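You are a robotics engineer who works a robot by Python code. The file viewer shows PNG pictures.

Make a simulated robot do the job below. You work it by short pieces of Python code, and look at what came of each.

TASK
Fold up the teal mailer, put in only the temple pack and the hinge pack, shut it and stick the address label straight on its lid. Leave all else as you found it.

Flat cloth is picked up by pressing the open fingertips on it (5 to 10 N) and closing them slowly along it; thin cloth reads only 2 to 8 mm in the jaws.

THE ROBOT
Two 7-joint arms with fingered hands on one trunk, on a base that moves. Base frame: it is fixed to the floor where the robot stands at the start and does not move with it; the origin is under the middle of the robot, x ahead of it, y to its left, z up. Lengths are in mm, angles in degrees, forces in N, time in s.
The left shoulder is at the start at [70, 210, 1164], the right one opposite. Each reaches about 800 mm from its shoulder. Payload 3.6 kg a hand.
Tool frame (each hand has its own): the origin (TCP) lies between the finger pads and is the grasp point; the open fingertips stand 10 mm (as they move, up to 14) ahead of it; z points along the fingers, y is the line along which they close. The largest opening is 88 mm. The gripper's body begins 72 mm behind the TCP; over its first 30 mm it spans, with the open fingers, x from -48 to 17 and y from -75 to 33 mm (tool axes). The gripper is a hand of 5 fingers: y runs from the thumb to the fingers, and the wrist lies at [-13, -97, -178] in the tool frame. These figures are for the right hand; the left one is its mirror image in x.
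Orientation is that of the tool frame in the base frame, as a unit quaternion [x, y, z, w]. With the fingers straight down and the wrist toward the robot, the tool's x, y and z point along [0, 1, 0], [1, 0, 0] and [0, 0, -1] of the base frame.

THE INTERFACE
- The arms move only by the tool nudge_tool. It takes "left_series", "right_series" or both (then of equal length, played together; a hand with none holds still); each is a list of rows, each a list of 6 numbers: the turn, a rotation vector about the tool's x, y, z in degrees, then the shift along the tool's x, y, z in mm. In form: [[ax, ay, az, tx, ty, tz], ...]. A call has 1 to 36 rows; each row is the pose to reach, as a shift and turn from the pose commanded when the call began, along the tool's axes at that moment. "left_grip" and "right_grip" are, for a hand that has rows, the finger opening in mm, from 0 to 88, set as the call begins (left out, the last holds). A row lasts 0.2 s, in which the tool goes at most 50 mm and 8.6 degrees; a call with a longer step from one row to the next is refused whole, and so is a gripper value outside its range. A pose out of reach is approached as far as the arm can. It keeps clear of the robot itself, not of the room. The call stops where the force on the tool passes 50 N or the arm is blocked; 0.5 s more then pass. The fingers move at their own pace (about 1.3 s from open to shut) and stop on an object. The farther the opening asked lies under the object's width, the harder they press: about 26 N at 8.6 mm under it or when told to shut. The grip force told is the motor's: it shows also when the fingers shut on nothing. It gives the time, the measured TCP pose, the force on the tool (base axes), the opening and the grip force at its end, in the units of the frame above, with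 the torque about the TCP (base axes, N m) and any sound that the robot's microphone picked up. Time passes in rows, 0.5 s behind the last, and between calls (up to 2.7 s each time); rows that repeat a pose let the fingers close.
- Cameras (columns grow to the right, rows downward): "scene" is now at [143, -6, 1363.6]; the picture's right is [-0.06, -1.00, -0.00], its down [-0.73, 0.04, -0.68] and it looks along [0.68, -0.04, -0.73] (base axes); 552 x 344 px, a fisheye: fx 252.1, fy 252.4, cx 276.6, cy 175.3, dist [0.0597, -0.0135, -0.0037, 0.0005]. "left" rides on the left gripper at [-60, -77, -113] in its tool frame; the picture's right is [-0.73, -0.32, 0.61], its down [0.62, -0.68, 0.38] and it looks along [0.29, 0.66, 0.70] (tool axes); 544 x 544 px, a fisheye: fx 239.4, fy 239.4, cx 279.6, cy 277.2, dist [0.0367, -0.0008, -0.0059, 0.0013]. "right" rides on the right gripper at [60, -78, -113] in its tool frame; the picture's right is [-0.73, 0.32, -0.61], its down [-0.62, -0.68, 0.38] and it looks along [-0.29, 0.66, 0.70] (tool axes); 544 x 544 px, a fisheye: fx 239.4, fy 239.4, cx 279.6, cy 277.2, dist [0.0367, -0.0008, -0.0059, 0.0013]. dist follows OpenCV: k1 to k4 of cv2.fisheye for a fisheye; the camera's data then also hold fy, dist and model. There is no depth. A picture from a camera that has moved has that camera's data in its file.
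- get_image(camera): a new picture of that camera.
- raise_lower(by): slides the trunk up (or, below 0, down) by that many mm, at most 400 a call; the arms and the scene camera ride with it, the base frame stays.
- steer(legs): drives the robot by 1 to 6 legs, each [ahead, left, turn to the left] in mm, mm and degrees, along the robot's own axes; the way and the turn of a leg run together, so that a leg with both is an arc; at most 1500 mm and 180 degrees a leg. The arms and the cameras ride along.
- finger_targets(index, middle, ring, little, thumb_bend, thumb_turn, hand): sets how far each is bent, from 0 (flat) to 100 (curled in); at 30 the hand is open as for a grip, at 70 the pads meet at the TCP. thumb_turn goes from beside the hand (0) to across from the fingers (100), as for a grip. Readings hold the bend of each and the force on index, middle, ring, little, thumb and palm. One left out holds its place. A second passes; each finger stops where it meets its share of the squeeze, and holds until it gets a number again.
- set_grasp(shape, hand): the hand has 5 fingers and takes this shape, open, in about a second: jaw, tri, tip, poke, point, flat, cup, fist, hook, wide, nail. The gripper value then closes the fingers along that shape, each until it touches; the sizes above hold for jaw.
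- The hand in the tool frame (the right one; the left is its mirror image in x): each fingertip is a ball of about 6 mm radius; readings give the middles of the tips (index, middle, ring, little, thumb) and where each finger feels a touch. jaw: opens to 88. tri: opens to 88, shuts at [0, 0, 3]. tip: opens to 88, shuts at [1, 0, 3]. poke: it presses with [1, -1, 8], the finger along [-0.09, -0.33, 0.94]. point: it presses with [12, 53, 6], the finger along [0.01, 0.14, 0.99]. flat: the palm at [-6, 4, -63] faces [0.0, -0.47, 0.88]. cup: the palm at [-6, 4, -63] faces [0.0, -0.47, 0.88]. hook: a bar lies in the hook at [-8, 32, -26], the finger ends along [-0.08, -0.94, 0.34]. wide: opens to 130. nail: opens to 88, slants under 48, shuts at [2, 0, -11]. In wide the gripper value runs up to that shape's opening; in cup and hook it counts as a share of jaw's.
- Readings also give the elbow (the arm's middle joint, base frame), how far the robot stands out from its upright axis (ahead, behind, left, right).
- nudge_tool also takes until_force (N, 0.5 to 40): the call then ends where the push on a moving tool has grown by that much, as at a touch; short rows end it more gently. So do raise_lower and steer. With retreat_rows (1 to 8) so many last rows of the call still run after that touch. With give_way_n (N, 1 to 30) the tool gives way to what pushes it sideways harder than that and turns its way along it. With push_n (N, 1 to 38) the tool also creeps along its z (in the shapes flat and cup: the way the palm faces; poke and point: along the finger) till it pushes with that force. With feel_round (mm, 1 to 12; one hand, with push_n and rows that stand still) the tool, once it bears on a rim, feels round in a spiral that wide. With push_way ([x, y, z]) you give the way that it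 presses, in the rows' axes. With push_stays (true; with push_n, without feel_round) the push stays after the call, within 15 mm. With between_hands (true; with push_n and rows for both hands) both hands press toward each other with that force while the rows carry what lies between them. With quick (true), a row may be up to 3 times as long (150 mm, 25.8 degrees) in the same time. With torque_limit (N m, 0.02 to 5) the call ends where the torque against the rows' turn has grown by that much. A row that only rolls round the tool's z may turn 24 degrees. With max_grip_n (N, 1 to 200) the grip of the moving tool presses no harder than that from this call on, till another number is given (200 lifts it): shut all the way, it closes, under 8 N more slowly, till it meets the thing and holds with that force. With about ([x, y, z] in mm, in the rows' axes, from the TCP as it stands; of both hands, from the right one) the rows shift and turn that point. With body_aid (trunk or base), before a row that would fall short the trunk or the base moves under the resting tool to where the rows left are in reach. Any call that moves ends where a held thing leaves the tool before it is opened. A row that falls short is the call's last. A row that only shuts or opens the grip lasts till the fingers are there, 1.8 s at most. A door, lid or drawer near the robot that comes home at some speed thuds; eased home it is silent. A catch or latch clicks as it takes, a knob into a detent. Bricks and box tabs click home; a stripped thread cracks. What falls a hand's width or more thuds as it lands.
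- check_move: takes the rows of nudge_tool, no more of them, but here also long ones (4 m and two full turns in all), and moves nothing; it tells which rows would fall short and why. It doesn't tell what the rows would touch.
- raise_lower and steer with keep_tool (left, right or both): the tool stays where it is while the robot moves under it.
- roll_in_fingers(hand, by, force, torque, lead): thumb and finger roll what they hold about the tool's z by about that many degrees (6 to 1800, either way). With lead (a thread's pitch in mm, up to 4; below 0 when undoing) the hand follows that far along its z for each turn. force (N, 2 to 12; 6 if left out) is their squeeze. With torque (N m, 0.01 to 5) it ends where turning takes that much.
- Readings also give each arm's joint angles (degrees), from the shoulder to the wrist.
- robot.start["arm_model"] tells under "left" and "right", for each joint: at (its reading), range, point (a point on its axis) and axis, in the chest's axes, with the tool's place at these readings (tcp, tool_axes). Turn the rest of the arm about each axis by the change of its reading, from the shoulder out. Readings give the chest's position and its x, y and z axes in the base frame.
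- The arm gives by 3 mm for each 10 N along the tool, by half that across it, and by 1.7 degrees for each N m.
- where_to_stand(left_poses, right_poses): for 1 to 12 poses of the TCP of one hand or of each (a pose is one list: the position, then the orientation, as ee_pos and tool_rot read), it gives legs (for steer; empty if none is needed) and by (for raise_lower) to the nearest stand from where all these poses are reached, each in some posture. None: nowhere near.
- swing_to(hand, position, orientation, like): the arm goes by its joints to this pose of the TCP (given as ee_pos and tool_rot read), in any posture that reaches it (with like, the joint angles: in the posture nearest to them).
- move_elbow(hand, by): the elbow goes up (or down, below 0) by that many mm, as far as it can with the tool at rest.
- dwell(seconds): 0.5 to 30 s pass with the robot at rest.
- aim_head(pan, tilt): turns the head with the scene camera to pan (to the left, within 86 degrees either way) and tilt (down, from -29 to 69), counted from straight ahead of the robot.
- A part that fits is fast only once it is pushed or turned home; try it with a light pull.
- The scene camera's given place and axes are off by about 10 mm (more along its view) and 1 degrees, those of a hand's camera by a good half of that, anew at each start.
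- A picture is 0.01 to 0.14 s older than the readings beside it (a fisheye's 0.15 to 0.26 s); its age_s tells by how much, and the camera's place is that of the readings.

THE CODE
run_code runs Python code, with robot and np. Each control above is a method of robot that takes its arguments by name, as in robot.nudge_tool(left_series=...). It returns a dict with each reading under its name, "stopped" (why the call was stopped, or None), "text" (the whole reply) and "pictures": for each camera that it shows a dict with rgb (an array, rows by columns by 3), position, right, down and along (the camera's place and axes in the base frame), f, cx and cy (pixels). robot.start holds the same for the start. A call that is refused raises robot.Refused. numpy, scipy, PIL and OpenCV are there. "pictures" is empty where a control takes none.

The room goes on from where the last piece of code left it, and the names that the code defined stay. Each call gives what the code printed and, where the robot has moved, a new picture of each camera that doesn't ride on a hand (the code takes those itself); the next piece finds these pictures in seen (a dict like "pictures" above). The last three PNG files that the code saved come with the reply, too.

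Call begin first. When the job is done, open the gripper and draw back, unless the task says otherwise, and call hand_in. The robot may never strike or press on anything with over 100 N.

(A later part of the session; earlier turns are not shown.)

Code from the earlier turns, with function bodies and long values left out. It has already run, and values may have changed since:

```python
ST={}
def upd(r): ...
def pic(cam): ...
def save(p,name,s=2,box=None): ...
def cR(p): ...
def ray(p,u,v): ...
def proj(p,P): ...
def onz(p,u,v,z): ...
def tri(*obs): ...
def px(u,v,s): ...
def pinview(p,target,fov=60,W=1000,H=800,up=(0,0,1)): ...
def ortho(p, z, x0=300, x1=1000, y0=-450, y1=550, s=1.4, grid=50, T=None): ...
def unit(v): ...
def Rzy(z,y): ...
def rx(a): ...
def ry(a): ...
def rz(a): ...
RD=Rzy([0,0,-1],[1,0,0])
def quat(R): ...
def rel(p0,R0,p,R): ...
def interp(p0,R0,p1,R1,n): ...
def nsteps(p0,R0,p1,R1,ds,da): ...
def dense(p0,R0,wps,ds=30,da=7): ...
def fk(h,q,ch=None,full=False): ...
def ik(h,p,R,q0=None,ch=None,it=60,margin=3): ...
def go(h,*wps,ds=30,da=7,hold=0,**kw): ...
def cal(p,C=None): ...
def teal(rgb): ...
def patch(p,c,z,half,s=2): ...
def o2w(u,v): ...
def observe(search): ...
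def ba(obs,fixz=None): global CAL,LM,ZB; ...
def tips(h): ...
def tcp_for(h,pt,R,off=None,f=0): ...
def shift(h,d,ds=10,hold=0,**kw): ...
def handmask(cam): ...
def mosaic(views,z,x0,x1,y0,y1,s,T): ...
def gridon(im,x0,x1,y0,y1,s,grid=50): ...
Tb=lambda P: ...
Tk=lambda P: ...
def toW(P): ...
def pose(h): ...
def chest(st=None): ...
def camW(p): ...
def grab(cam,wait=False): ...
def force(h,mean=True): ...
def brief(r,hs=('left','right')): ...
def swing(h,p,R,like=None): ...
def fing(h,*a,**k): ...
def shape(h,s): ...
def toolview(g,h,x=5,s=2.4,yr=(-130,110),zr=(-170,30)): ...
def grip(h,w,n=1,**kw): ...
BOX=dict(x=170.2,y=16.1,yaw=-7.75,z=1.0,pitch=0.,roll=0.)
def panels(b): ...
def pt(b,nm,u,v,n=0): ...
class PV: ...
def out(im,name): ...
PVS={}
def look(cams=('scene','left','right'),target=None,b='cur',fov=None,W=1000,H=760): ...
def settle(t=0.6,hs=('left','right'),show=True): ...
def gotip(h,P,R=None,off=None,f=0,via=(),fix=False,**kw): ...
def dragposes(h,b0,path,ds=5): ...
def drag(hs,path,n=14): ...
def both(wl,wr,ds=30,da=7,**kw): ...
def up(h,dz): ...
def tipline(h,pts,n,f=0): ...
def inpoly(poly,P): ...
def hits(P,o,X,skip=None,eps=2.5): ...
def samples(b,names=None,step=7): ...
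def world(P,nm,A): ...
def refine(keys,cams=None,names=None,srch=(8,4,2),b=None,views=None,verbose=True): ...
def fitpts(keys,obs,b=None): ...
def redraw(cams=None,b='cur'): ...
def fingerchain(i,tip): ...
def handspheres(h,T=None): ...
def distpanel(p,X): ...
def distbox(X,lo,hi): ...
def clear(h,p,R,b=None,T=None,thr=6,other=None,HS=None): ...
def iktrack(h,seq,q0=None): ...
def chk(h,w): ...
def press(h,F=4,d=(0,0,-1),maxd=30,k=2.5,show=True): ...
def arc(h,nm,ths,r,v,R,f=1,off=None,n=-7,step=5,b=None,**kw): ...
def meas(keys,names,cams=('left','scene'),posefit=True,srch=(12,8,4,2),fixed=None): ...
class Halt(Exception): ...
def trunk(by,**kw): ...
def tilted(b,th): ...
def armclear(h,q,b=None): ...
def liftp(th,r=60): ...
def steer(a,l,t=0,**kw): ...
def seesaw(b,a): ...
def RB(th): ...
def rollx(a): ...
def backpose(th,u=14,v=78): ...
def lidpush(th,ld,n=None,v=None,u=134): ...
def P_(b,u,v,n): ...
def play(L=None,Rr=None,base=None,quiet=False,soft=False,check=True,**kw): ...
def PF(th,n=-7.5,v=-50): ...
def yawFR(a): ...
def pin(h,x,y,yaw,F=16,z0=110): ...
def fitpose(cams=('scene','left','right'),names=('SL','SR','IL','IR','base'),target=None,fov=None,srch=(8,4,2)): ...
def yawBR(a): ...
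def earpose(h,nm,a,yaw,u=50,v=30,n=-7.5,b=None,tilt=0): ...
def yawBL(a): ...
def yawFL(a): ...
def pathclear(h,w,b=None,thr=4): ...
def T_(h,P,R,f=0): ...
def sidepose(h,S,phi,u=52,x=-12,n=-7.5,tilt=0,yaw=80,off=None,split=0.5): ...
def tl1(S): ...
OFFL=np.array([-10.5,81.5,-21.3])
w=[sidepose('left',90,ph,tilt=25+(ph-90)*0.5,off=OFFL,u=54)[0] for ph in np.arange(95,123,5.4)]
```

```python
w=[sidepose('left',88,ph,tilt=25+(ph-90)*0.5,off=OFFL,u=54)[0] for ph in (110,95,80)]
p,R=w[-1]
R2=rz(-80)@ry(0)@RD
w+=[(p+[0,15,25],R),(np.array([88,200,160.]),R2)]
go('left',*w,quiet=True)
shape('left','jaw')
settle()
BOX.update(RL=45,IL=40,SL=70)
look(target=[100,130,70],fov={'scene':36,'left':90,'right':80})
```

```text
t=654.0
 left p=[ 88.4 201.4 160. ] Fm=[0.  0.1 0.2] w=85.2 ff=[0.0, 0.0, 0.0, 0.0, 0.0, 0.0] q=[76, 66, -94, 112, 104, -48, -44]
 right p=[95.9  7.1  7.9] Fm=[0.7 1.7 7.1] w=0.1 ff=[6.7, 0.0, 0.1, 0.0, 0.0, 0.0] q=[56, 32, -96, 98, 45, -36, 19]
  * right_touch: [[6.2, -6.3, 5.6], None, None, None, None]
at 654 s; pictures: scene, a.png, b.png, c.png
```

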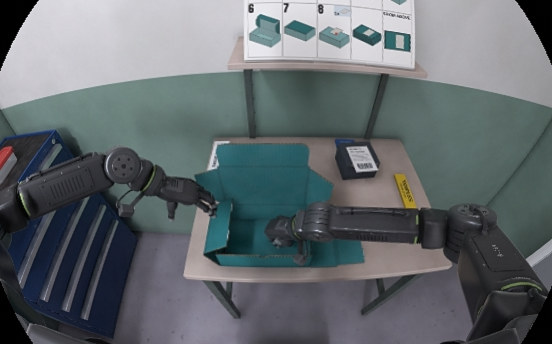

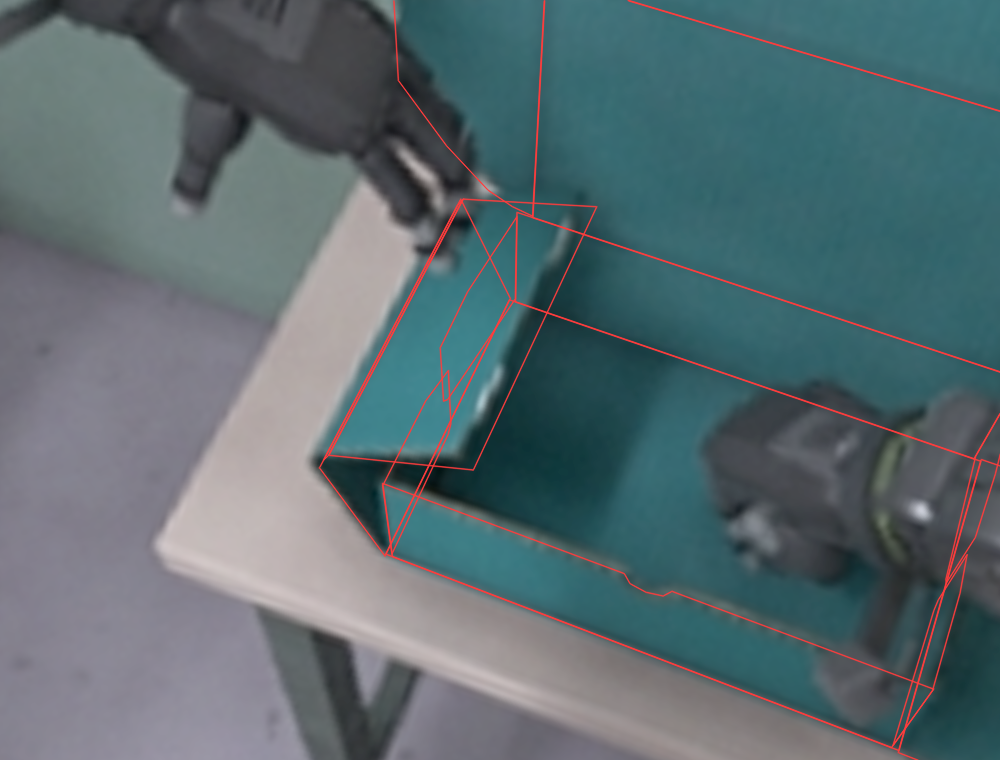

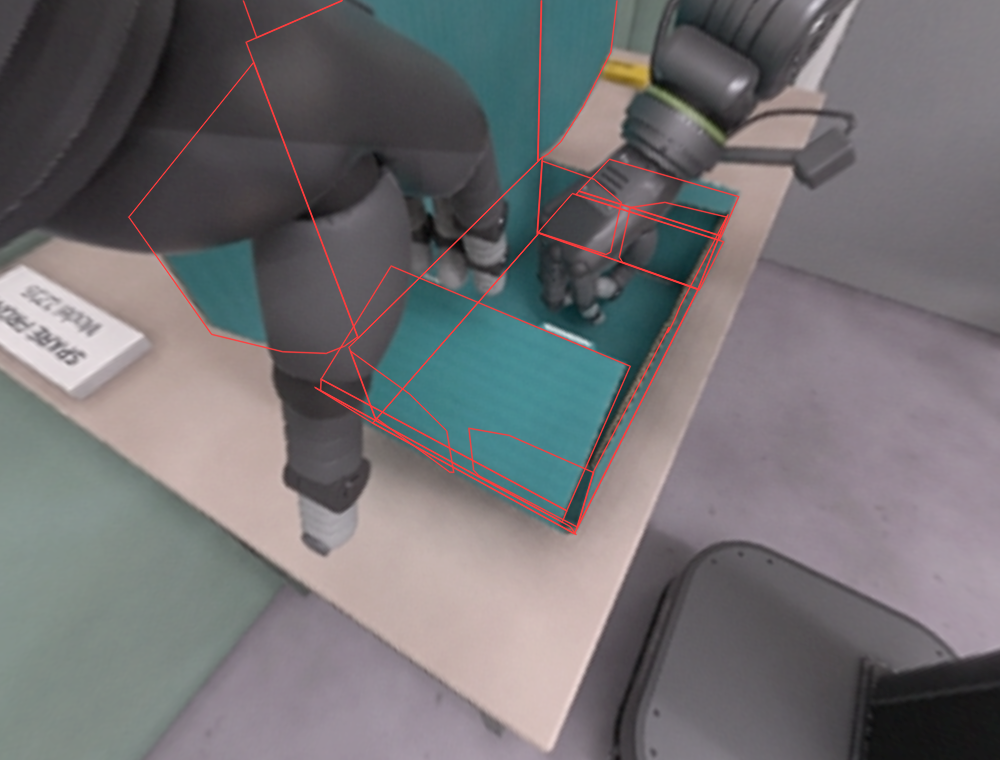

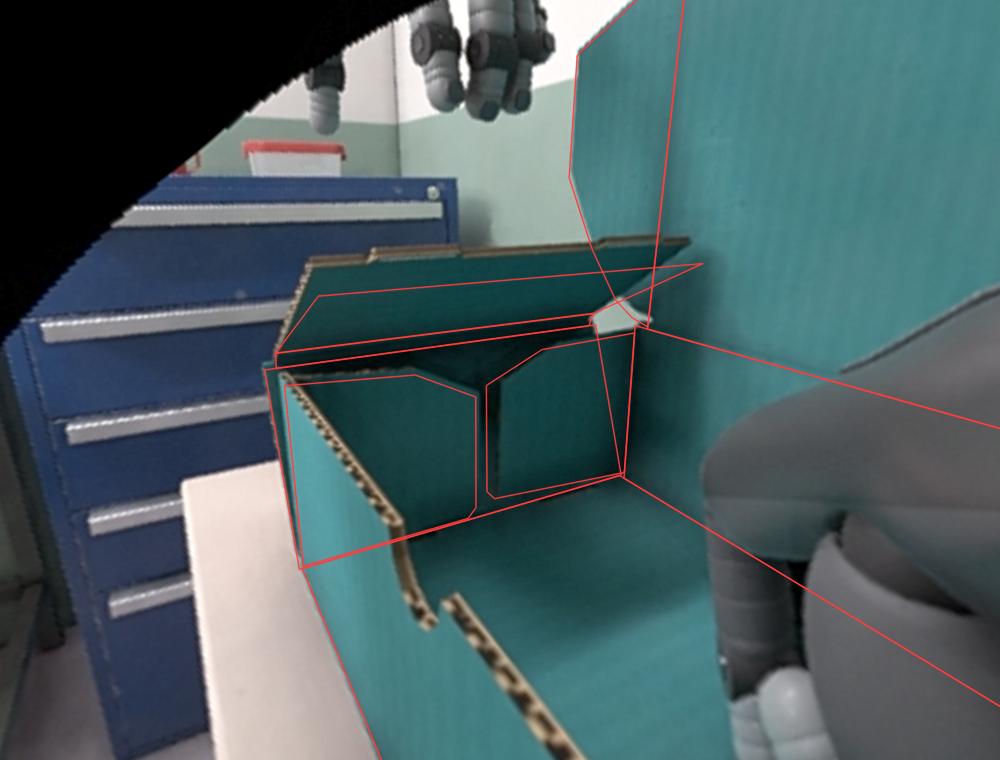

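```python
BOX.update(RL=40,IL=37,SL=68)
refine('x y yaw SL IL',srch=(6,3,2))
press('right',12,maxd=0)
grip('left',62,6)
print(ST['left_fingertips'])
def jawpose(h,S,phi,u=52,x=0,tilt=0,yaw=88):
    T=np.array(ST[h+'_fingertips']); return sidepose(h,S,phi,u=u,x=x,tilt=tilt,yaw=yaw,off=T[1])
w=[]
for S,ph in((60,55),(68,77),(78,82),(88,88),(90,98),(90,110)):
    (p,R),b=jawpose('left',S,ph,u=54); w.append((p,R)); print(S,ph,np.round(p),np.round(p+R@np.array(ST['left_fingertips'][4])),clear('left',p,R,b,other=pose('right')))
chk('left',w)
```

```text
{'x': 107.1, 'y': 39.1, 'yaw': -0.3, 'SL': 66.2, 'IL': 44.2} n [548, 313, 399] med 0.54
right pressing 11.3 tip [91.02  4.03  9.28] [11.6, 0.1, 0.1, 0.1, 0.1, 0.0]
[[-4.8, 37.4, 2.3], [8.9, 37.0, 3.5], [23.2, 38.2, 0.8], [36.4, 37.0, -12.1], [-0.4, -38.5, 3.2]]
60 55 [ 98. 215. 127.] [ 96. 254. 124.] ['IL/mid2:-2', 'IL/idx3:0', 'IL/ring3:1']
68 77 [ 98. 180. 116.] [ 96. 218. 113.] ['IL/mid3:1', 'IL/idx3:1', 'IL/ring3:2']
78 82 [ 98. 158. 108.] [ 96. 196. 104.] ['IL/mid3:1', 'IL/idx3:1', 'IL/ring3:3']
88 88 [ 98. 139.  94.] [ 96. 177.  91.] ['IL/mid3:0', 'IL/idx3:2', 'IL/ring3:3']
90 98 [ 97. 135.  82.] [ 96. 173.  79.] ['IL/mid3:0', 'IL/idx3:2', 'IL/ring3:3']
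90 110 [ 98. 135.  70.] [ 96. 174.  67.] ['IL/mid3:1', 'IL/idx3:2', 'IL/ring3:3']
every row is in reach
at 658 s; pictures: scene
```

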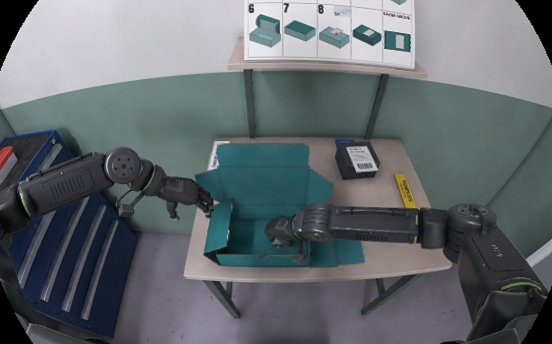

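```python
go('left',(w[0][0]+[0,-10,15],w[0][1]),quiet=True)
w2=w[1:]+[jawpose('left',90,120,u=56)[0]]
r=go('left',*w2,until_force=6)
settle()
BOX.update(RL=60,IL=60,SL=87)
look(target=[100,120,60],fov={'scene':32,'left':100,'right':80})
refine('x y yaw SL IL',srch=(8,4,2))
redraw(['scene','left','right'])
print(tips('left'))
```

```text
t=664.5
 left p=[ 97.2 136.3  59.8] F=[0.  0.3 3. ] w=63.7 ff=[0.0, 2.2, 0.1, 0.0, 0.0, 0.0] q=[69, 49, -100, 99, 102, -39, -53]
  * left_touch: [None, [10.8, 37.2, 10.4], None, None, None]
  * right_touch: [[5.8, -7.3, 5.0], None, None, None, None]
t=665.1
 left p=[ 97.  136.5  59.3] Fm=[-0.1  0.1  1.6] w=64.0 ff=[0.1, 1.4, 0.1, 0.1, 0.0, 0.0] q=[69, 49, -100, 99, 102, -39, -53]
 right p=[96.7  8.9  8.4] Fm=[ 1.8  3.3 11. ] w=0.1 ff=[10.8, 0.0, 0.0, 0.1, 0.0, 0.0] q=[57, 32, -96, 98, 45, -36, 19]
  * left_touch: [None, [12.3, 37.6, 10.1], None, None, None]
  * right_touch: [[6.3, -6.5, 5.1], None, None, None, None]
{'x': 106.2, 'y': 39.0, 'yaw': -0.3, 'SL': 86.2, 'IL': 58.2} n [485, 275, 265] med 0.59
[[ 93.41  98.93  57.13]
 [107.05  98.05  56.87]
 [121.42  99.01  58.7 ]
 [134.54 100.67  71.63]
 [ 95.44 174.92  55.95]]
at 665 s; pictures: scene, a.png, b.png, c.png
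```

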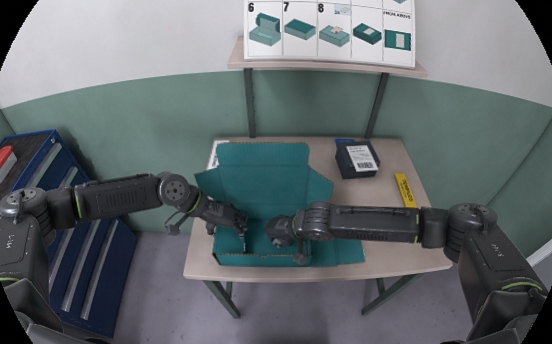

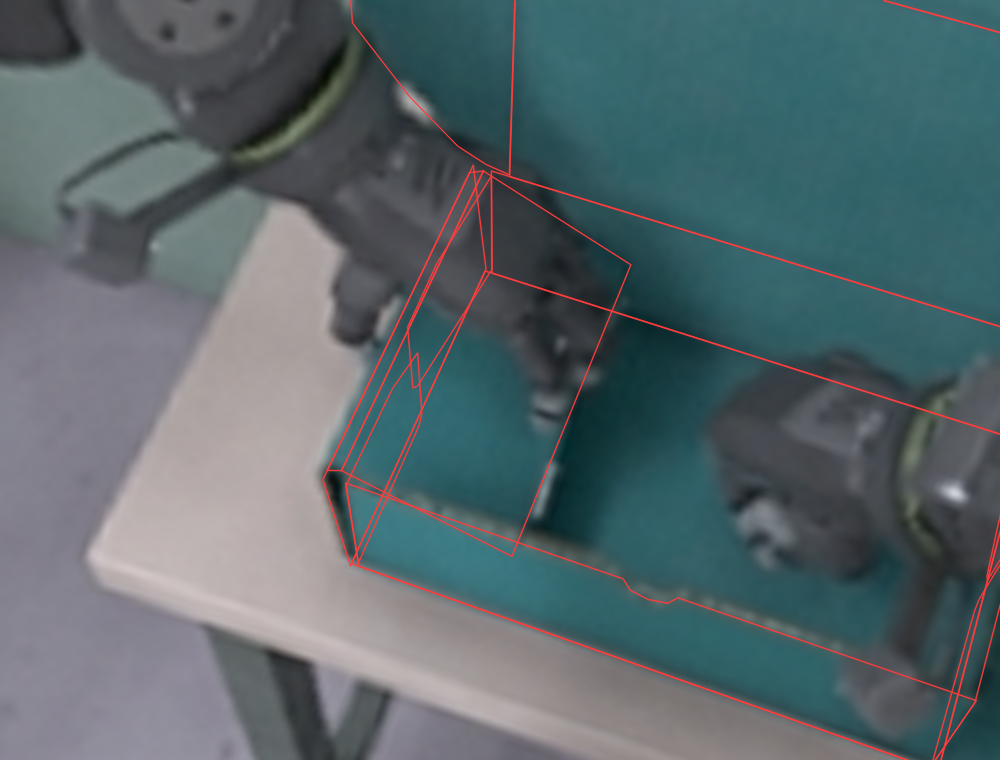

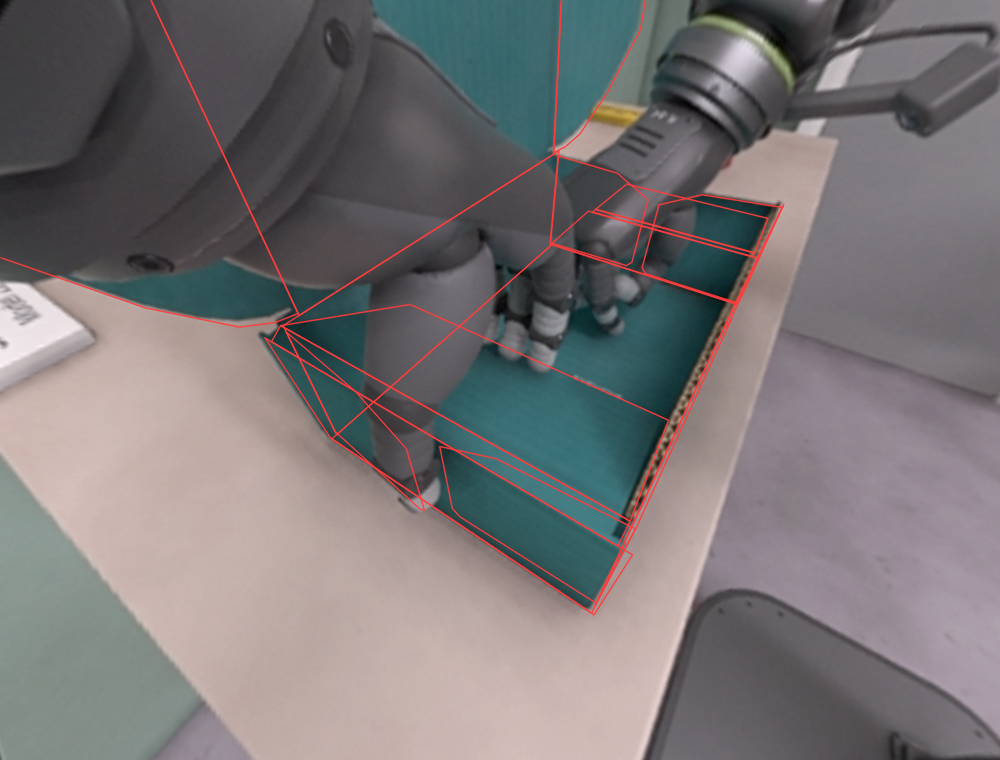

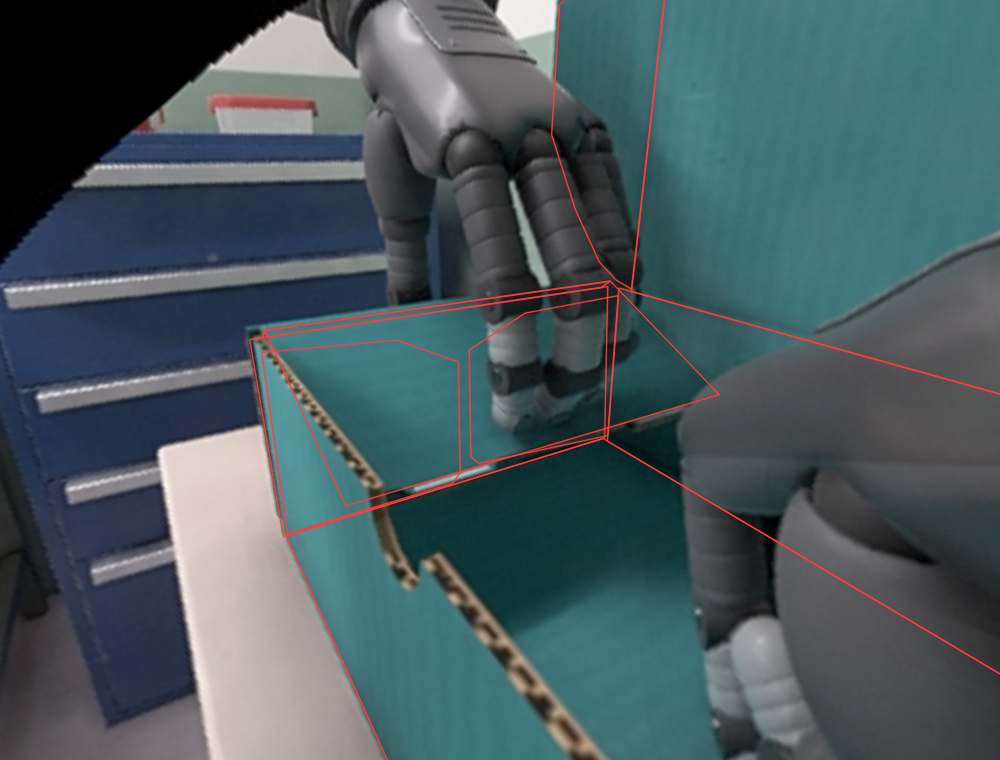

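```python
R=pose('left')[1]; Rj=rz(BOX['yaw']-88)@RD
Yw=pt(BOX,'base',0,118.6,0)[1]; print(Yw)
def stepj(h,wd,z,Yw,X,R,n=5,sg=1,**kw):
    Y=Yw+sg*(8-(wd+13)/2)
    p0,R0=pose(h); s=[(p0+(np.array([X,Y,z])-p0)*k/n,R) for k in range(1,n+1)]
    r=play(**{('L' if h=='left' else 'Rr'):s+[s[-1]]*2},**{h+'_grip':wd},**kw); return r
stepj('left',46,47,Yw,97,Rj,n=3,max_grip_n=12,until_force=8)
stepj('left',30,36,Yw,97,Rj,n=3,max_grip_n=12,until_force=8)
settle()
BOX.update(RL=80,IL=77,SL=90)
look(target=[100,130,40],fov={'scene':32,'left':100,'right':70})
print(tips('left'))
```

```text
157.5563089998119
t=666.8
 left p=[ 97.2 136.8  47. ] Fm=[-0.5  0.5  0.9] w=40.5 ff=[1.4, 0.1, 0.4, 0.0, 4.3, 0.0] q=[67, 48, -100, 98, 102, -39, -54]
  * left_touch: [[-4.6, 20.6, 5.8], None, None, None, [-1.9, -21.1, 2.2]]
  * right_touch: [[6.3, -8.8, 5.0], None, None, None, None]
t=668.6
 left p=[ 99.4 143.2  36. ] Fm=[-0.5  1.9  4.1] w=29.3 ff=[1.6, 0.0, 0.4, 0.0, 1.2, 0.0] q=[66, 48, -99, 96, 103, -38, -57]
  * left_touch: [[-5.2, 15.0, 4.5], None, [23.1, 14.3, 2.1], None, [-0.8, -15.0, 1.4]]
  * right_touch: [[5.0, -7.3, 4.9], None, None, None, None]
t=669.2
 left p=[ 99.3 143.2  35.8] Fm=[ 0.  -0.8  1.9] w=26.7 ff=[1.4, 0.1, 0.2, 0.1, 0.4, 0.0] q=[66, 48, -99, 96, 103, -38, -57]
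 right p=[95.9  7.5  8.7] Fm=[ 0.1  1.6 11.6] w=0.1 ff=[11.3, 0.0, 0.1, 0.0, 0.0, 0.0] q=[57, 32, -96, 98, 45, -36, 19]
  * left_touch: [[-4.5, 15.3, 5.2], None, [22.5, 15.1, 1.9], None, None]
  * right_touch: [[5.3, -7.7, 4.6], None, None, None, None]
[[ 95.87 124.65  33.28]
 [109.13 122.65  32.58]
 [122.76 125.13  35.51]
 [135.66 128.44  45.45]
 [ 99.2  164.67  33.33]]
at 669 s; pictures: scene, a.png, b.png, c.png
```

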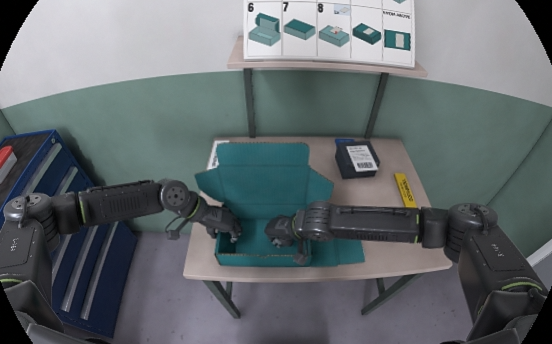

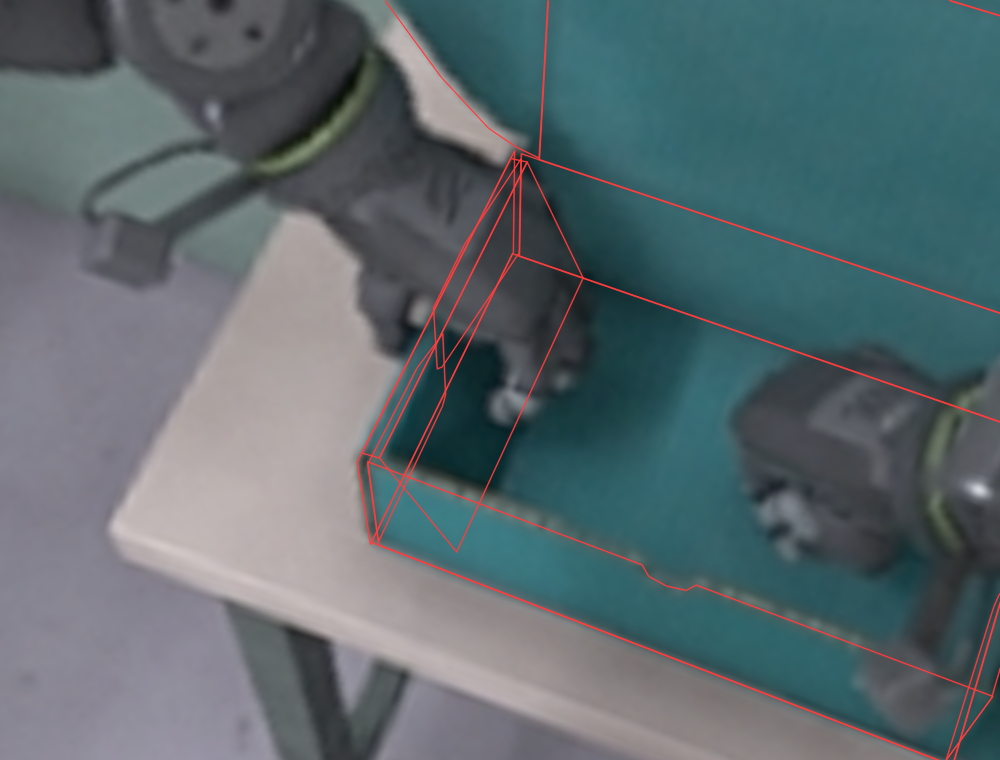

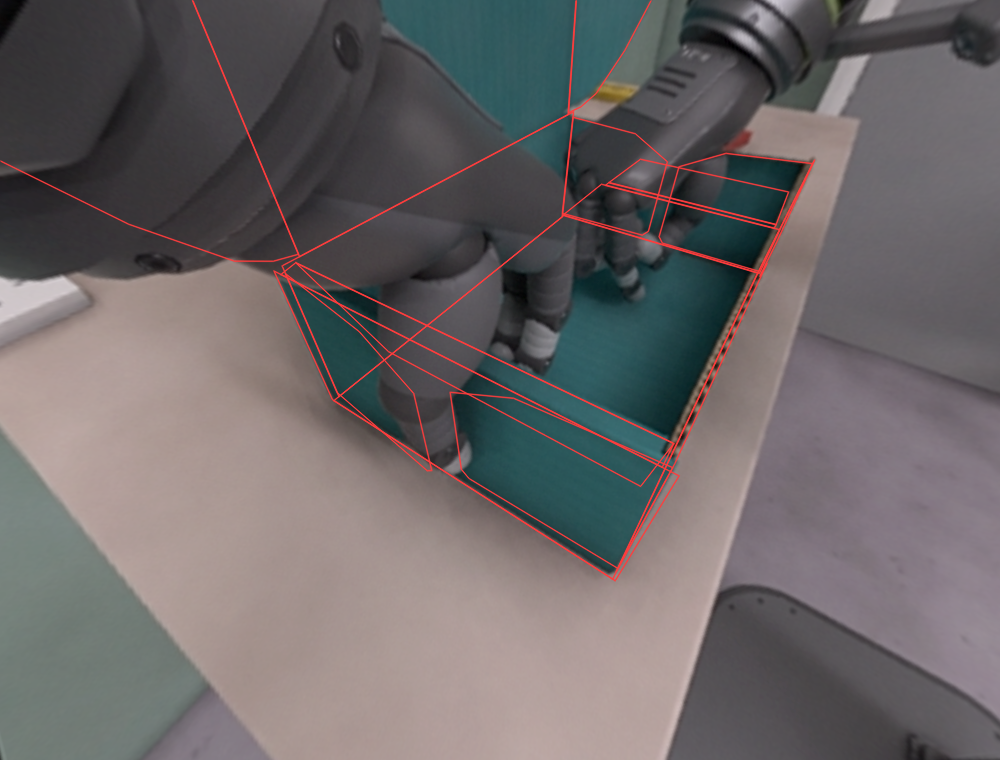

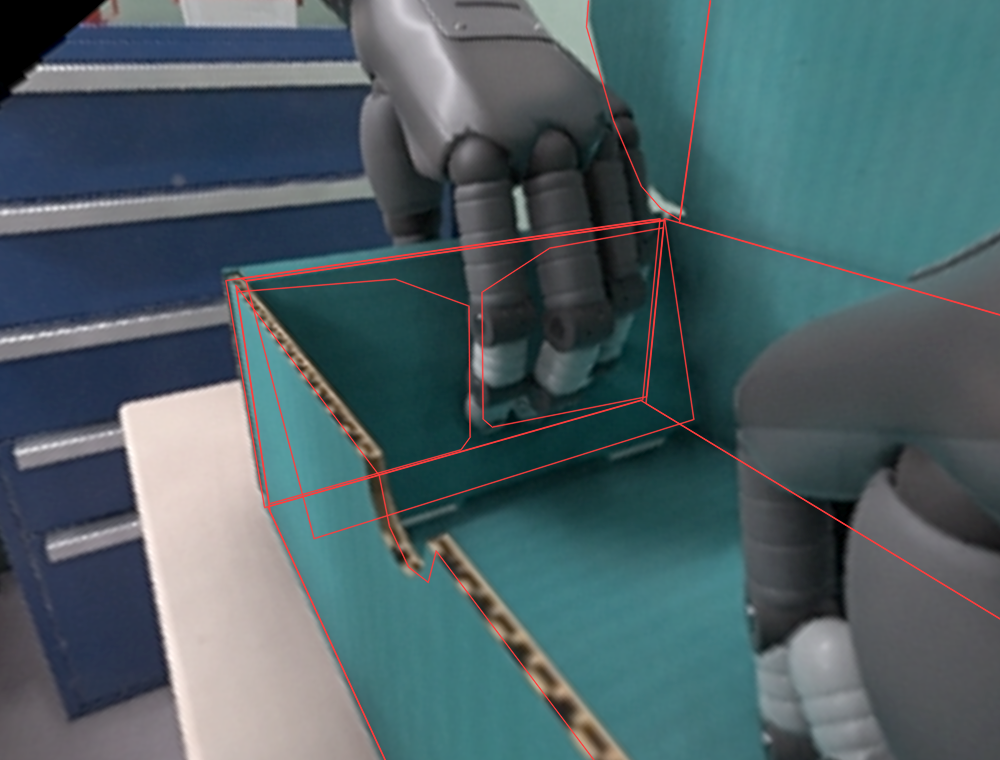

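```python
refine('x y yaw',srch=(4,2),names=['F','lid','WL','tuck','SL'])
Yw=pt(BOX,'base',0,118.6,0)[1]; print(Yw)
r=stepj('left',15,31,Yw,98,Rj,n=3,max_grip_n=15,until_force=8); print([l for l in r['text'].split('\n') if 'sound' in l.lower() or 'hear' in l.lower()])
p=pose('left')[0]
r=play(L=[(np.array([98,Yw-3.5,30]),Rj)]*6,left_grip=0,max_grip_n=22,until_force=10); print([l for l in r['text'].split('\n') if 'sound' in l.lower() or 'hear' in l.lower()])
settle()
BOX.update(RL=90,IL=90,SL=90)
look(target=[100,130,30],fov={'scene':32,'left':100,'right':60})
print(tips('left'))
```

```text
{'x': 105.6, 'y': 38.0, 'yaw': -0.3} n [281, 84, 122] med 0.45
156.610281697433
t=670.7 STOP: stopped in row 5 (left hand): the force on the tool changed by as much as was asked; the commanded pose now li
 left p=[ 96.5 148.   35.3] Fm=[ 3.7 -4.6  7.8] w=21.3 ff=[8.2, 2.7, 1.3, 0.1, 11.8, 0.0] q=[64, 49, -98, 95, 104, -38, -60]
  * left_touch: [[-5.2, 13.2, 4.6], [10.5, 13.0, 3.8], [22.9, 12.5, 2.4], None, [0.0, -10.5, 0.6]]
  * right_touch: [[4.9, -6.0, 5.6], None, None, None, None]
[]
t=672.2 STOP: stopped in row 4 (left hand): the force on the tool changed by as much as was asked; the commanded pose now li
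 left p=[ 98.4 150.3  35.9] Fm=[-0.5 -5.8  9.8] w=18.3 ff=[12.9, 5.1, 2.1, 1.1, 19.6, 0.1] q=[64, 49, -98, 95, 105, -39, -60]
  * left_touch: [[-5.0, 12.0, 3.3], [9.2, 13.2, 3.3], [23.6, 12.2, 0.2], [36.3, 8.8, -9.0], [-0.2, -9.6, 2.3]]
  * right_touch: [[5.6, -4.8, 7.5], None, None, None, None]
[]
t=672.8
 left p=[ 98.5 150.4  35.9] Fm=[-0.1 -1.4  2.9] w=18.0 ff=[12.6, 5.1, 2.3, 1.0, 19.6, 0.0] q=[64, 49, -98, 95, 105, -39, -60]
 right p=[96.7  7.6 10. ] Fm=[-0.6 -0.1  1.1] w=0.1 ff=[1.2, 0.0, 0.0, 0.0, 0.0, 0.0] q=[57, 32, -96, 98, 45, -36, 19]
  * left_touch: [[-5.6, 12.5, 3.7], [9.5, 13.0, 3.5], [22.6, 12.0, 1.1], [34.6, 8.8, -8.9], [-2.1, -10.5, 2.4]]
  * right_touch: [[5.1, -4.1, 6.9], None, None, None, None]
[[ 92.71 134.98  33.12]
 [107.92 134.77  33.12]
 [123.1  135.68  35.31]
 [134.03 138.72  46.96]
 [ 98.25 164.84  33.7 ]]
at 673 s; pictures: scene, a.png, b.png, c.png
```

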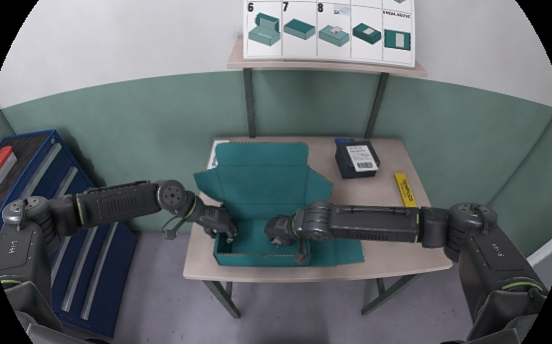

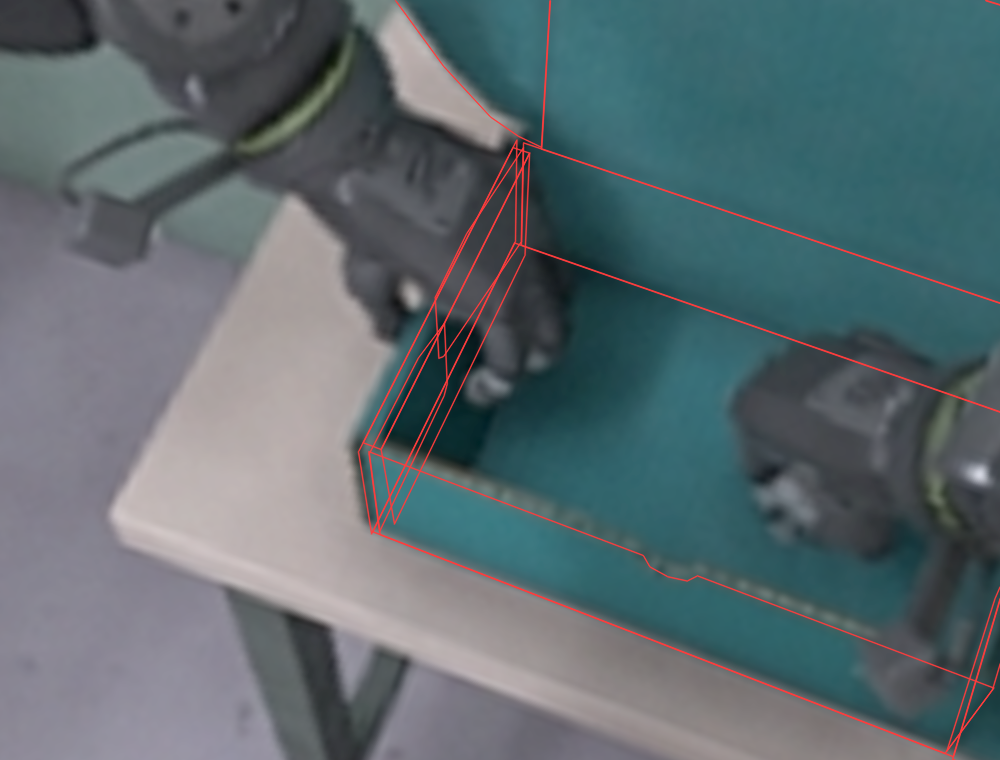

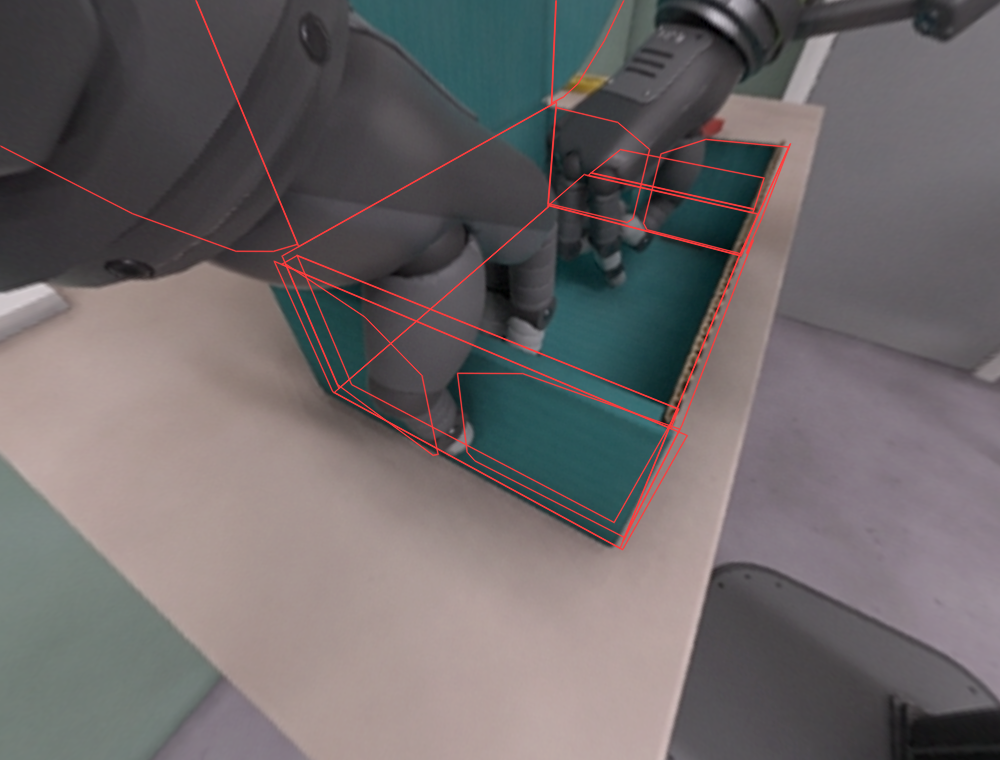

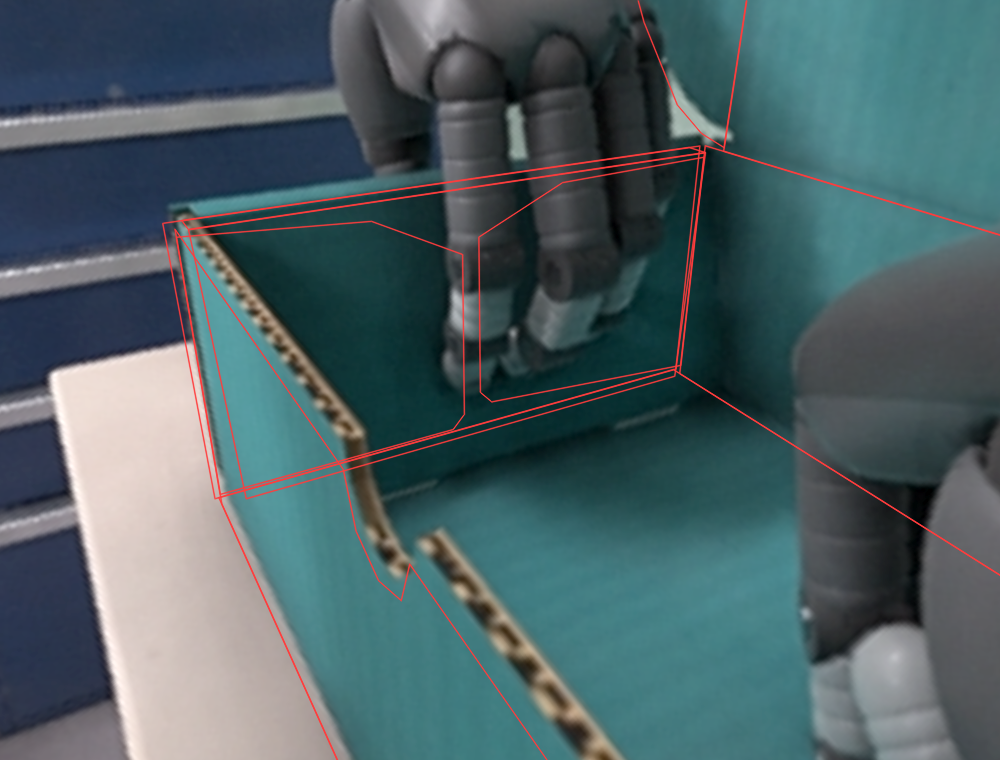

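```python
def snd(r): 
    k=[l for l in r['text'].split('\n') if any(s in l.lower() for s in('sound','hear','click','microph'))]
    if k: print('SOUND',k)
grip('left',27,4)
p=pose('left')[0]
r=go('left',(np.array([98,146,24.]),Rj),ds=2,until_force=4); snd(r)
settle(); print(tips('left'))
```

```text
t=677.3 STOP: stopped in row 7 (left hand): the force on the tool changed by as much as was asked; the commanded pose now li
 left p=[ 98.1 145.8  27. ] F=[-0.   1.6  0.2] w=27.3 ff=[0.5, 0.2, 0.5, 0.0, 2.8, 0.0] q=[64, 48, -98, 94, 103, -38, -59]
  * left_touch: [[-5.5, 15.6, 4.6], None, [22.2, 14.6, 2.5], None, [0.7, -16.6, 3.1]]
  * right_touch: [[2.4, 8.3, 9.8], None, None, None, None]
t=677.9
 left p=[ 98.1 145.9  27. ] Fm=[0.4 1.3 0. ] w=27.4 ff=[0.4, 0.2, 0.6, 0.1, 2.6, 0.0] q=[64, 48, -98, 94, 103, -38, -59]
 right p=[96.6  8.5 12.2] Fm=[-1.6 -1.3  5. ] w=0.1 ff=[4.9, 0.0, 0.2, 0.1, 0.0, 0.0] q=[57, 32, -96, 99, 46, -36, 19]
  * left_touch: [[-4.8, 14.9, 5.8], None, [22.6, 14.3, 2.6], None, [-0.2, -16.4, 3.1]]
  * right_touch: [[2.9, 9.2, 10.3], None, None, None, None]
[[ 93.8  125.8   24.4 ]
 [107.21 125.79  23.8 ]
 [121.54 128.41  26.5 ]
 [134.39 130.09  36.8 ]
 [ 97.07 168.01  23.4 ]]
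at 678 s; pictures: scene
```

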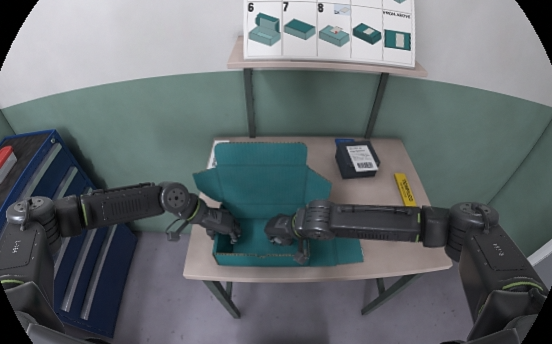

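```python
r=go('left',(np.array([98,146,19.]),Rj),ds=2,until_force=5); snd(r)
settle(hs=('left',)); print(tips('left'))
```

```text
t=679.6 STOP: stopped in row 5 (left hand): the force on the tool changed by as much as was asked; the commanded pose now li
 left p=[ 99.2 144.5  20.8] F=[-0.1  0.2  0.2] w=25.2 ff=[0.2, 0.4, 0.9, 0.0, 1.9, 0.1] q=[63, 48, -98, 93, 103, -38, -59]
  * left_touch: [None, [9.5, 13.8, 4.9], [23.0, 14.0, 2.0], None, [0.0, -13.4, 2.6]]
t=680.2
 left p=[ 99.1 144.9  20.4] Fm=[ 0.1 -0.2  0.8] w=28.1 ff=[0.1, 0.0, 1.3, 0.0, 1.2, 0.1] q=[63, 48, -98, 93, 103, -38, -60]
  * left_touch: [None, None, [23.1, 14.3, 1.8], None, [0.7, -13.9, 2.3]]
[[ 94.49 124.3   16.9 ]
 [108.31 124.    17.6 ]
 [122.61 127.52  20.2 ]
 [135.37 129.1   30.2 ]
 [ 99.43 164.06  18.4 ]]
at 680 s; pictures: scene
```

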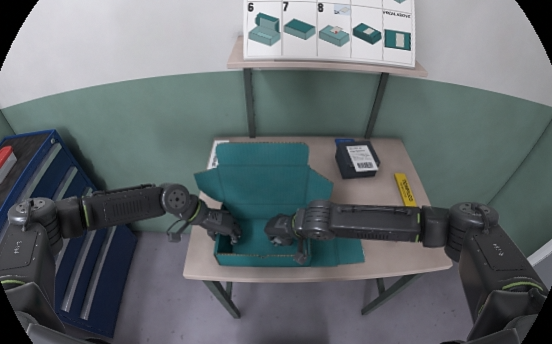

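```python
r=play(L=[(np.array([99,y,21.5]),Rj) for y in (148,150,151,151,151,151,151,151)],left_grip=0,max_grip_n=200,until_force=18); snd(r)
settle(); print(tips('left'))
look(cams=('right',),target=[100,130,30],fov=60)
```

```text
t=682.5
 left p=[ 99.1 152.3  22.4] Fm=[-0.4  0.3 -0.1] w=12.1 ff=[10.8, 4.9, 2.4, 1.2, 19.6, 0.1] q=[63, 48, -97, 93, 104, -39, -61]
  * left_touch: [[-2.6, 6.6, 2.1], [9.1, 7.5, 1.8], [23.1, 7.9, -0.4], [36.4, 8.2, -10.7], [-0.3, -2.3, -0.3]]
  * right_touch: [[3.7, 3.7, 9.0], None, None, None, None]
t=683.1
 left p=[ 99.  152.5  22.3] Fm=[-0.4  0.5  0.4] w=11.9 ff=[10.7, 5.0, 2.3, 0.8, 19.5, 0.1] q=[63, 48, -97, 93, 104, -39, -61]
 right p=[96.7  6.7 12.9] Fm=[ 0.2 -1.1  2. ] w=0.1 ff=[3.1, 0.0, 0.0, 0.0, 0.0, 0.0] q=[57, 32, -96, 99, 46, -36, 19]
  * left_touch: [[-2.8, 6.6, 1.9], [9.8, 8.6, 1.2], [23.7, 8.3, -0.2], [36.3, 8.0, -11.2], [0.0, -2.4, 0.3]]
  * right_touch: [[3.1, 4.0, 9.5], None, None, None, None]
[[ 96.23 140.99  20.28]
 [109.32 141.34  20.48]
 [122.52 141.5   22.97]
 [135.53 141.43  33.37]
 [ 98.69 156.95  22.81]]
at 683 s; pictures: scene, a.png
```

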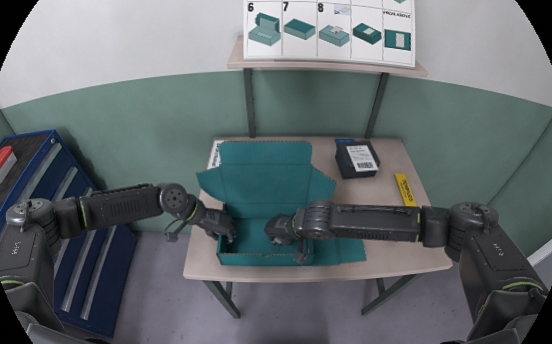

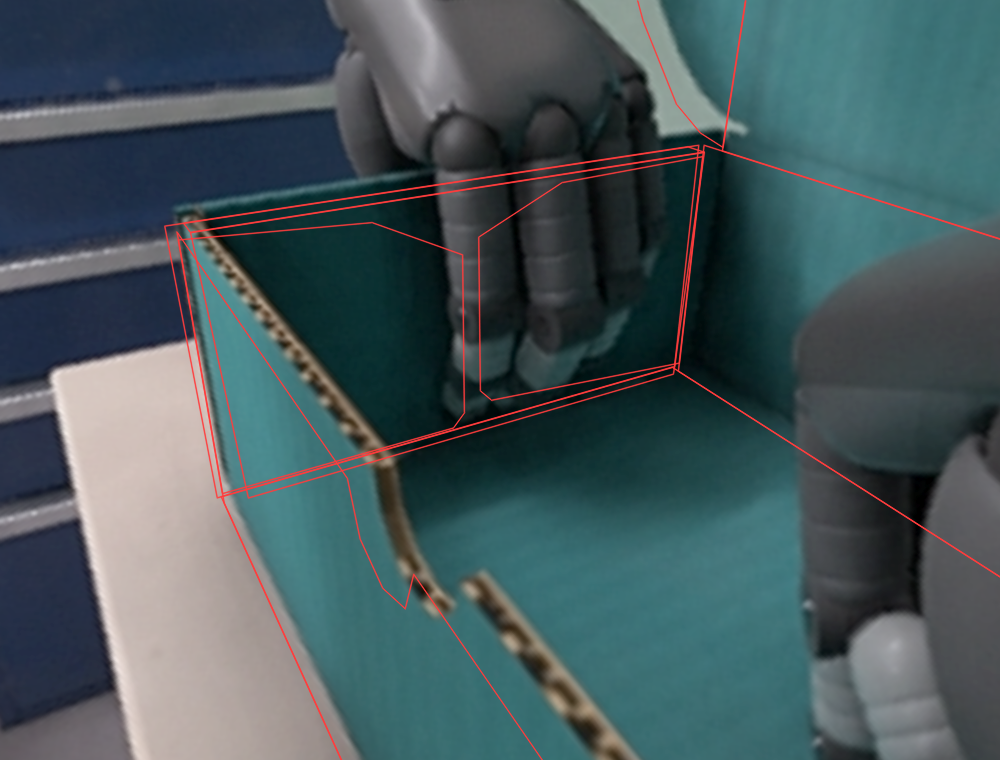

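```python
print(r['text']); print([k for k in r])
r2=play(L=[(pose('left')[0]+[0,-3,0],Rj)]*6,left_grip=36); snd(r2)
settle(); print(tips('left'))
look(cams=('right','left','scene'),target=[100,130,30],fov={'right':60,'left':100,'scene':32})
```

```text
time: 682.5
left_ee_pos: [585.2, 325.5, 842.9]
left_tool_rot: [0.994, -0.113, 0.0, -0.001]
left_force: [-0.8, -0.5, 0.1]
left_mean force: [-0.34, 0.35, -0.07]
left_moment: [0.03, 0.1, -0.13]
left_gripper_width: 12.1
left_finger_force: 26.1
left_shape: jaw
left_bend: [68.0, 66.0, 66.0, 67.0, 67.0, 100.0]
left_finger forces: [10.8, 4.9, 2.4, 1.2, 19.6, 0.1]
left_fingertips: [[-3.1, 11.4, 2.0], [10.0, 11.5, 1.9], [23.2, 11.6, -0.7], [36.2, 12.0, -11.1], [-0.2, -4.5, -0.5]]
left_touch: [[-2.6, 6.6, 2.1], [9.1, 7.5, 1.8], [23.1, 7.9, -0.4], [36.4, 8.2, -10.7], [-0.3, -2.3, -0.3]]
left_joint angles: [62.7, 48.5, -97.4, 93.3, 104.1, -39.0, -60.8]
left_elbow: [484.4, 638.1, 1157.6]
right_ee_pos: [546.1, 186.0, 832.5]
right_tool_rot: [0.367, 0.93, 0.003, 0.001]
right_force: [0.3, -0.1, 1.4]
right_mean force: [-0.44, -0.4, 1.07]
right_moment: [-0.01, 0.0, 0.03]
right_gripper_width: 0.1
right_finger_force: 0.1
right_shape: poke
right_bend: [71.0, 93.0, 95.0, 96.0, 100.0, 100.0]
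right_finger forces: [1.6, 0.0, 0.1, 0.0, 0.0, 0.0]
right_fingertips: [[2.1, 0.4, 1.5], [-7.5, -2.0, -39.4], [-21.0, -5.9, -45.8], [-31.7, -7.2, -51.8], [4.6, -3.3, -34.8]]
right_touch: [[3.7, 3.7, 9.0], -, -, -, -]
right_joint angles: [57.0, 32.2, -95.7, 98.6, 45.5, -36.4, 19.2]
right_elbow: [324.1, -112.9, 1114.8]
left joints allow a turn about the tool's z of: [140.0, -20.0]
trunk travel left (down, up): [-802.0, 138.0]
robot x, y, heading: [118.3, 299.6, -14.3]
stands out: [508.0, 267.0, 491.0, 414.0]
chest position: [124.6, 297.5, 1266.0]
chest axes: [[0.9691, -0.2465, -0.0028], [0.2465, 0.9691, -0.0005], [0.0028, -0.0002, 1.0]]
head pan, tilt: [-0.1, 48.0]
stops so far: 1
['stopped', 'text', 'time', 'left_ee_pos', 'left_tool_rot', 'left_force', 'left_mean force', 'left_moment', 'left_gripper_width', 'left_finger_force', 'left_shape', 'left_bend', 'left_finger forces', 'left_fingertips', 'left_touch', 'left_joint angles', 'left_elbow', 'right_ee_pos', 'right_tool_rot', 'right_force', 'right_mean force', 'right_moment', 'right_gripper_width', 'right_finger_force', 'right_shape', 'right_bend', 'right_finger forces', 'right_fingertips', 'right_touch', 'right_joint angles', 'right_elbow', "left joints allow a turn about the tool's z of", 'trunk travel left (down, up)', 'robot x, y, heading', 'stands out', 'chest position', 'chest axes', 'head pan, tilt', 'stops so far', 'pictures']
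t=684.5
 left p=[ 99.5 149.2  22.9] Fm=[ 0.1  0.1 -0.2] w=35.0 ff=[0.0, 0.1, 0.0, 0.0, 0.0, 0.0] q=[63, 48, -98, 94, 104, -38, -60]
  * heard: click, click
SOUND ['heard: click, click']
t=685.1
 left p=[ 99.3 149.2  22.8] Fm=[ 0.2 -0.1 -0.3] w=35.4 ff=[0.0, 0.0, 0.1, 0.1, 0.0, 0.1] q=[63, 48, -98, 94, 104, -38, -60]
 right p=[97.2  8.1 12.5] Fm=[-0.1 -0.3  0.3] w=0.1 ff=[0.0, 0.0, 0.0, 0.0, 0.0, 0.0] q=[57, 32, -96, 99, 45, -36, 19]
[[ 95.45 125.59  19.21]
 [110.16 125.6   19.89]
 [123.26 126.17  22.86]
 [136.55 124.24  32.83]
 [ 98.33 174.72  20.09]]
at 685 s; pictures: scene, a.png, b.png, c.png
```

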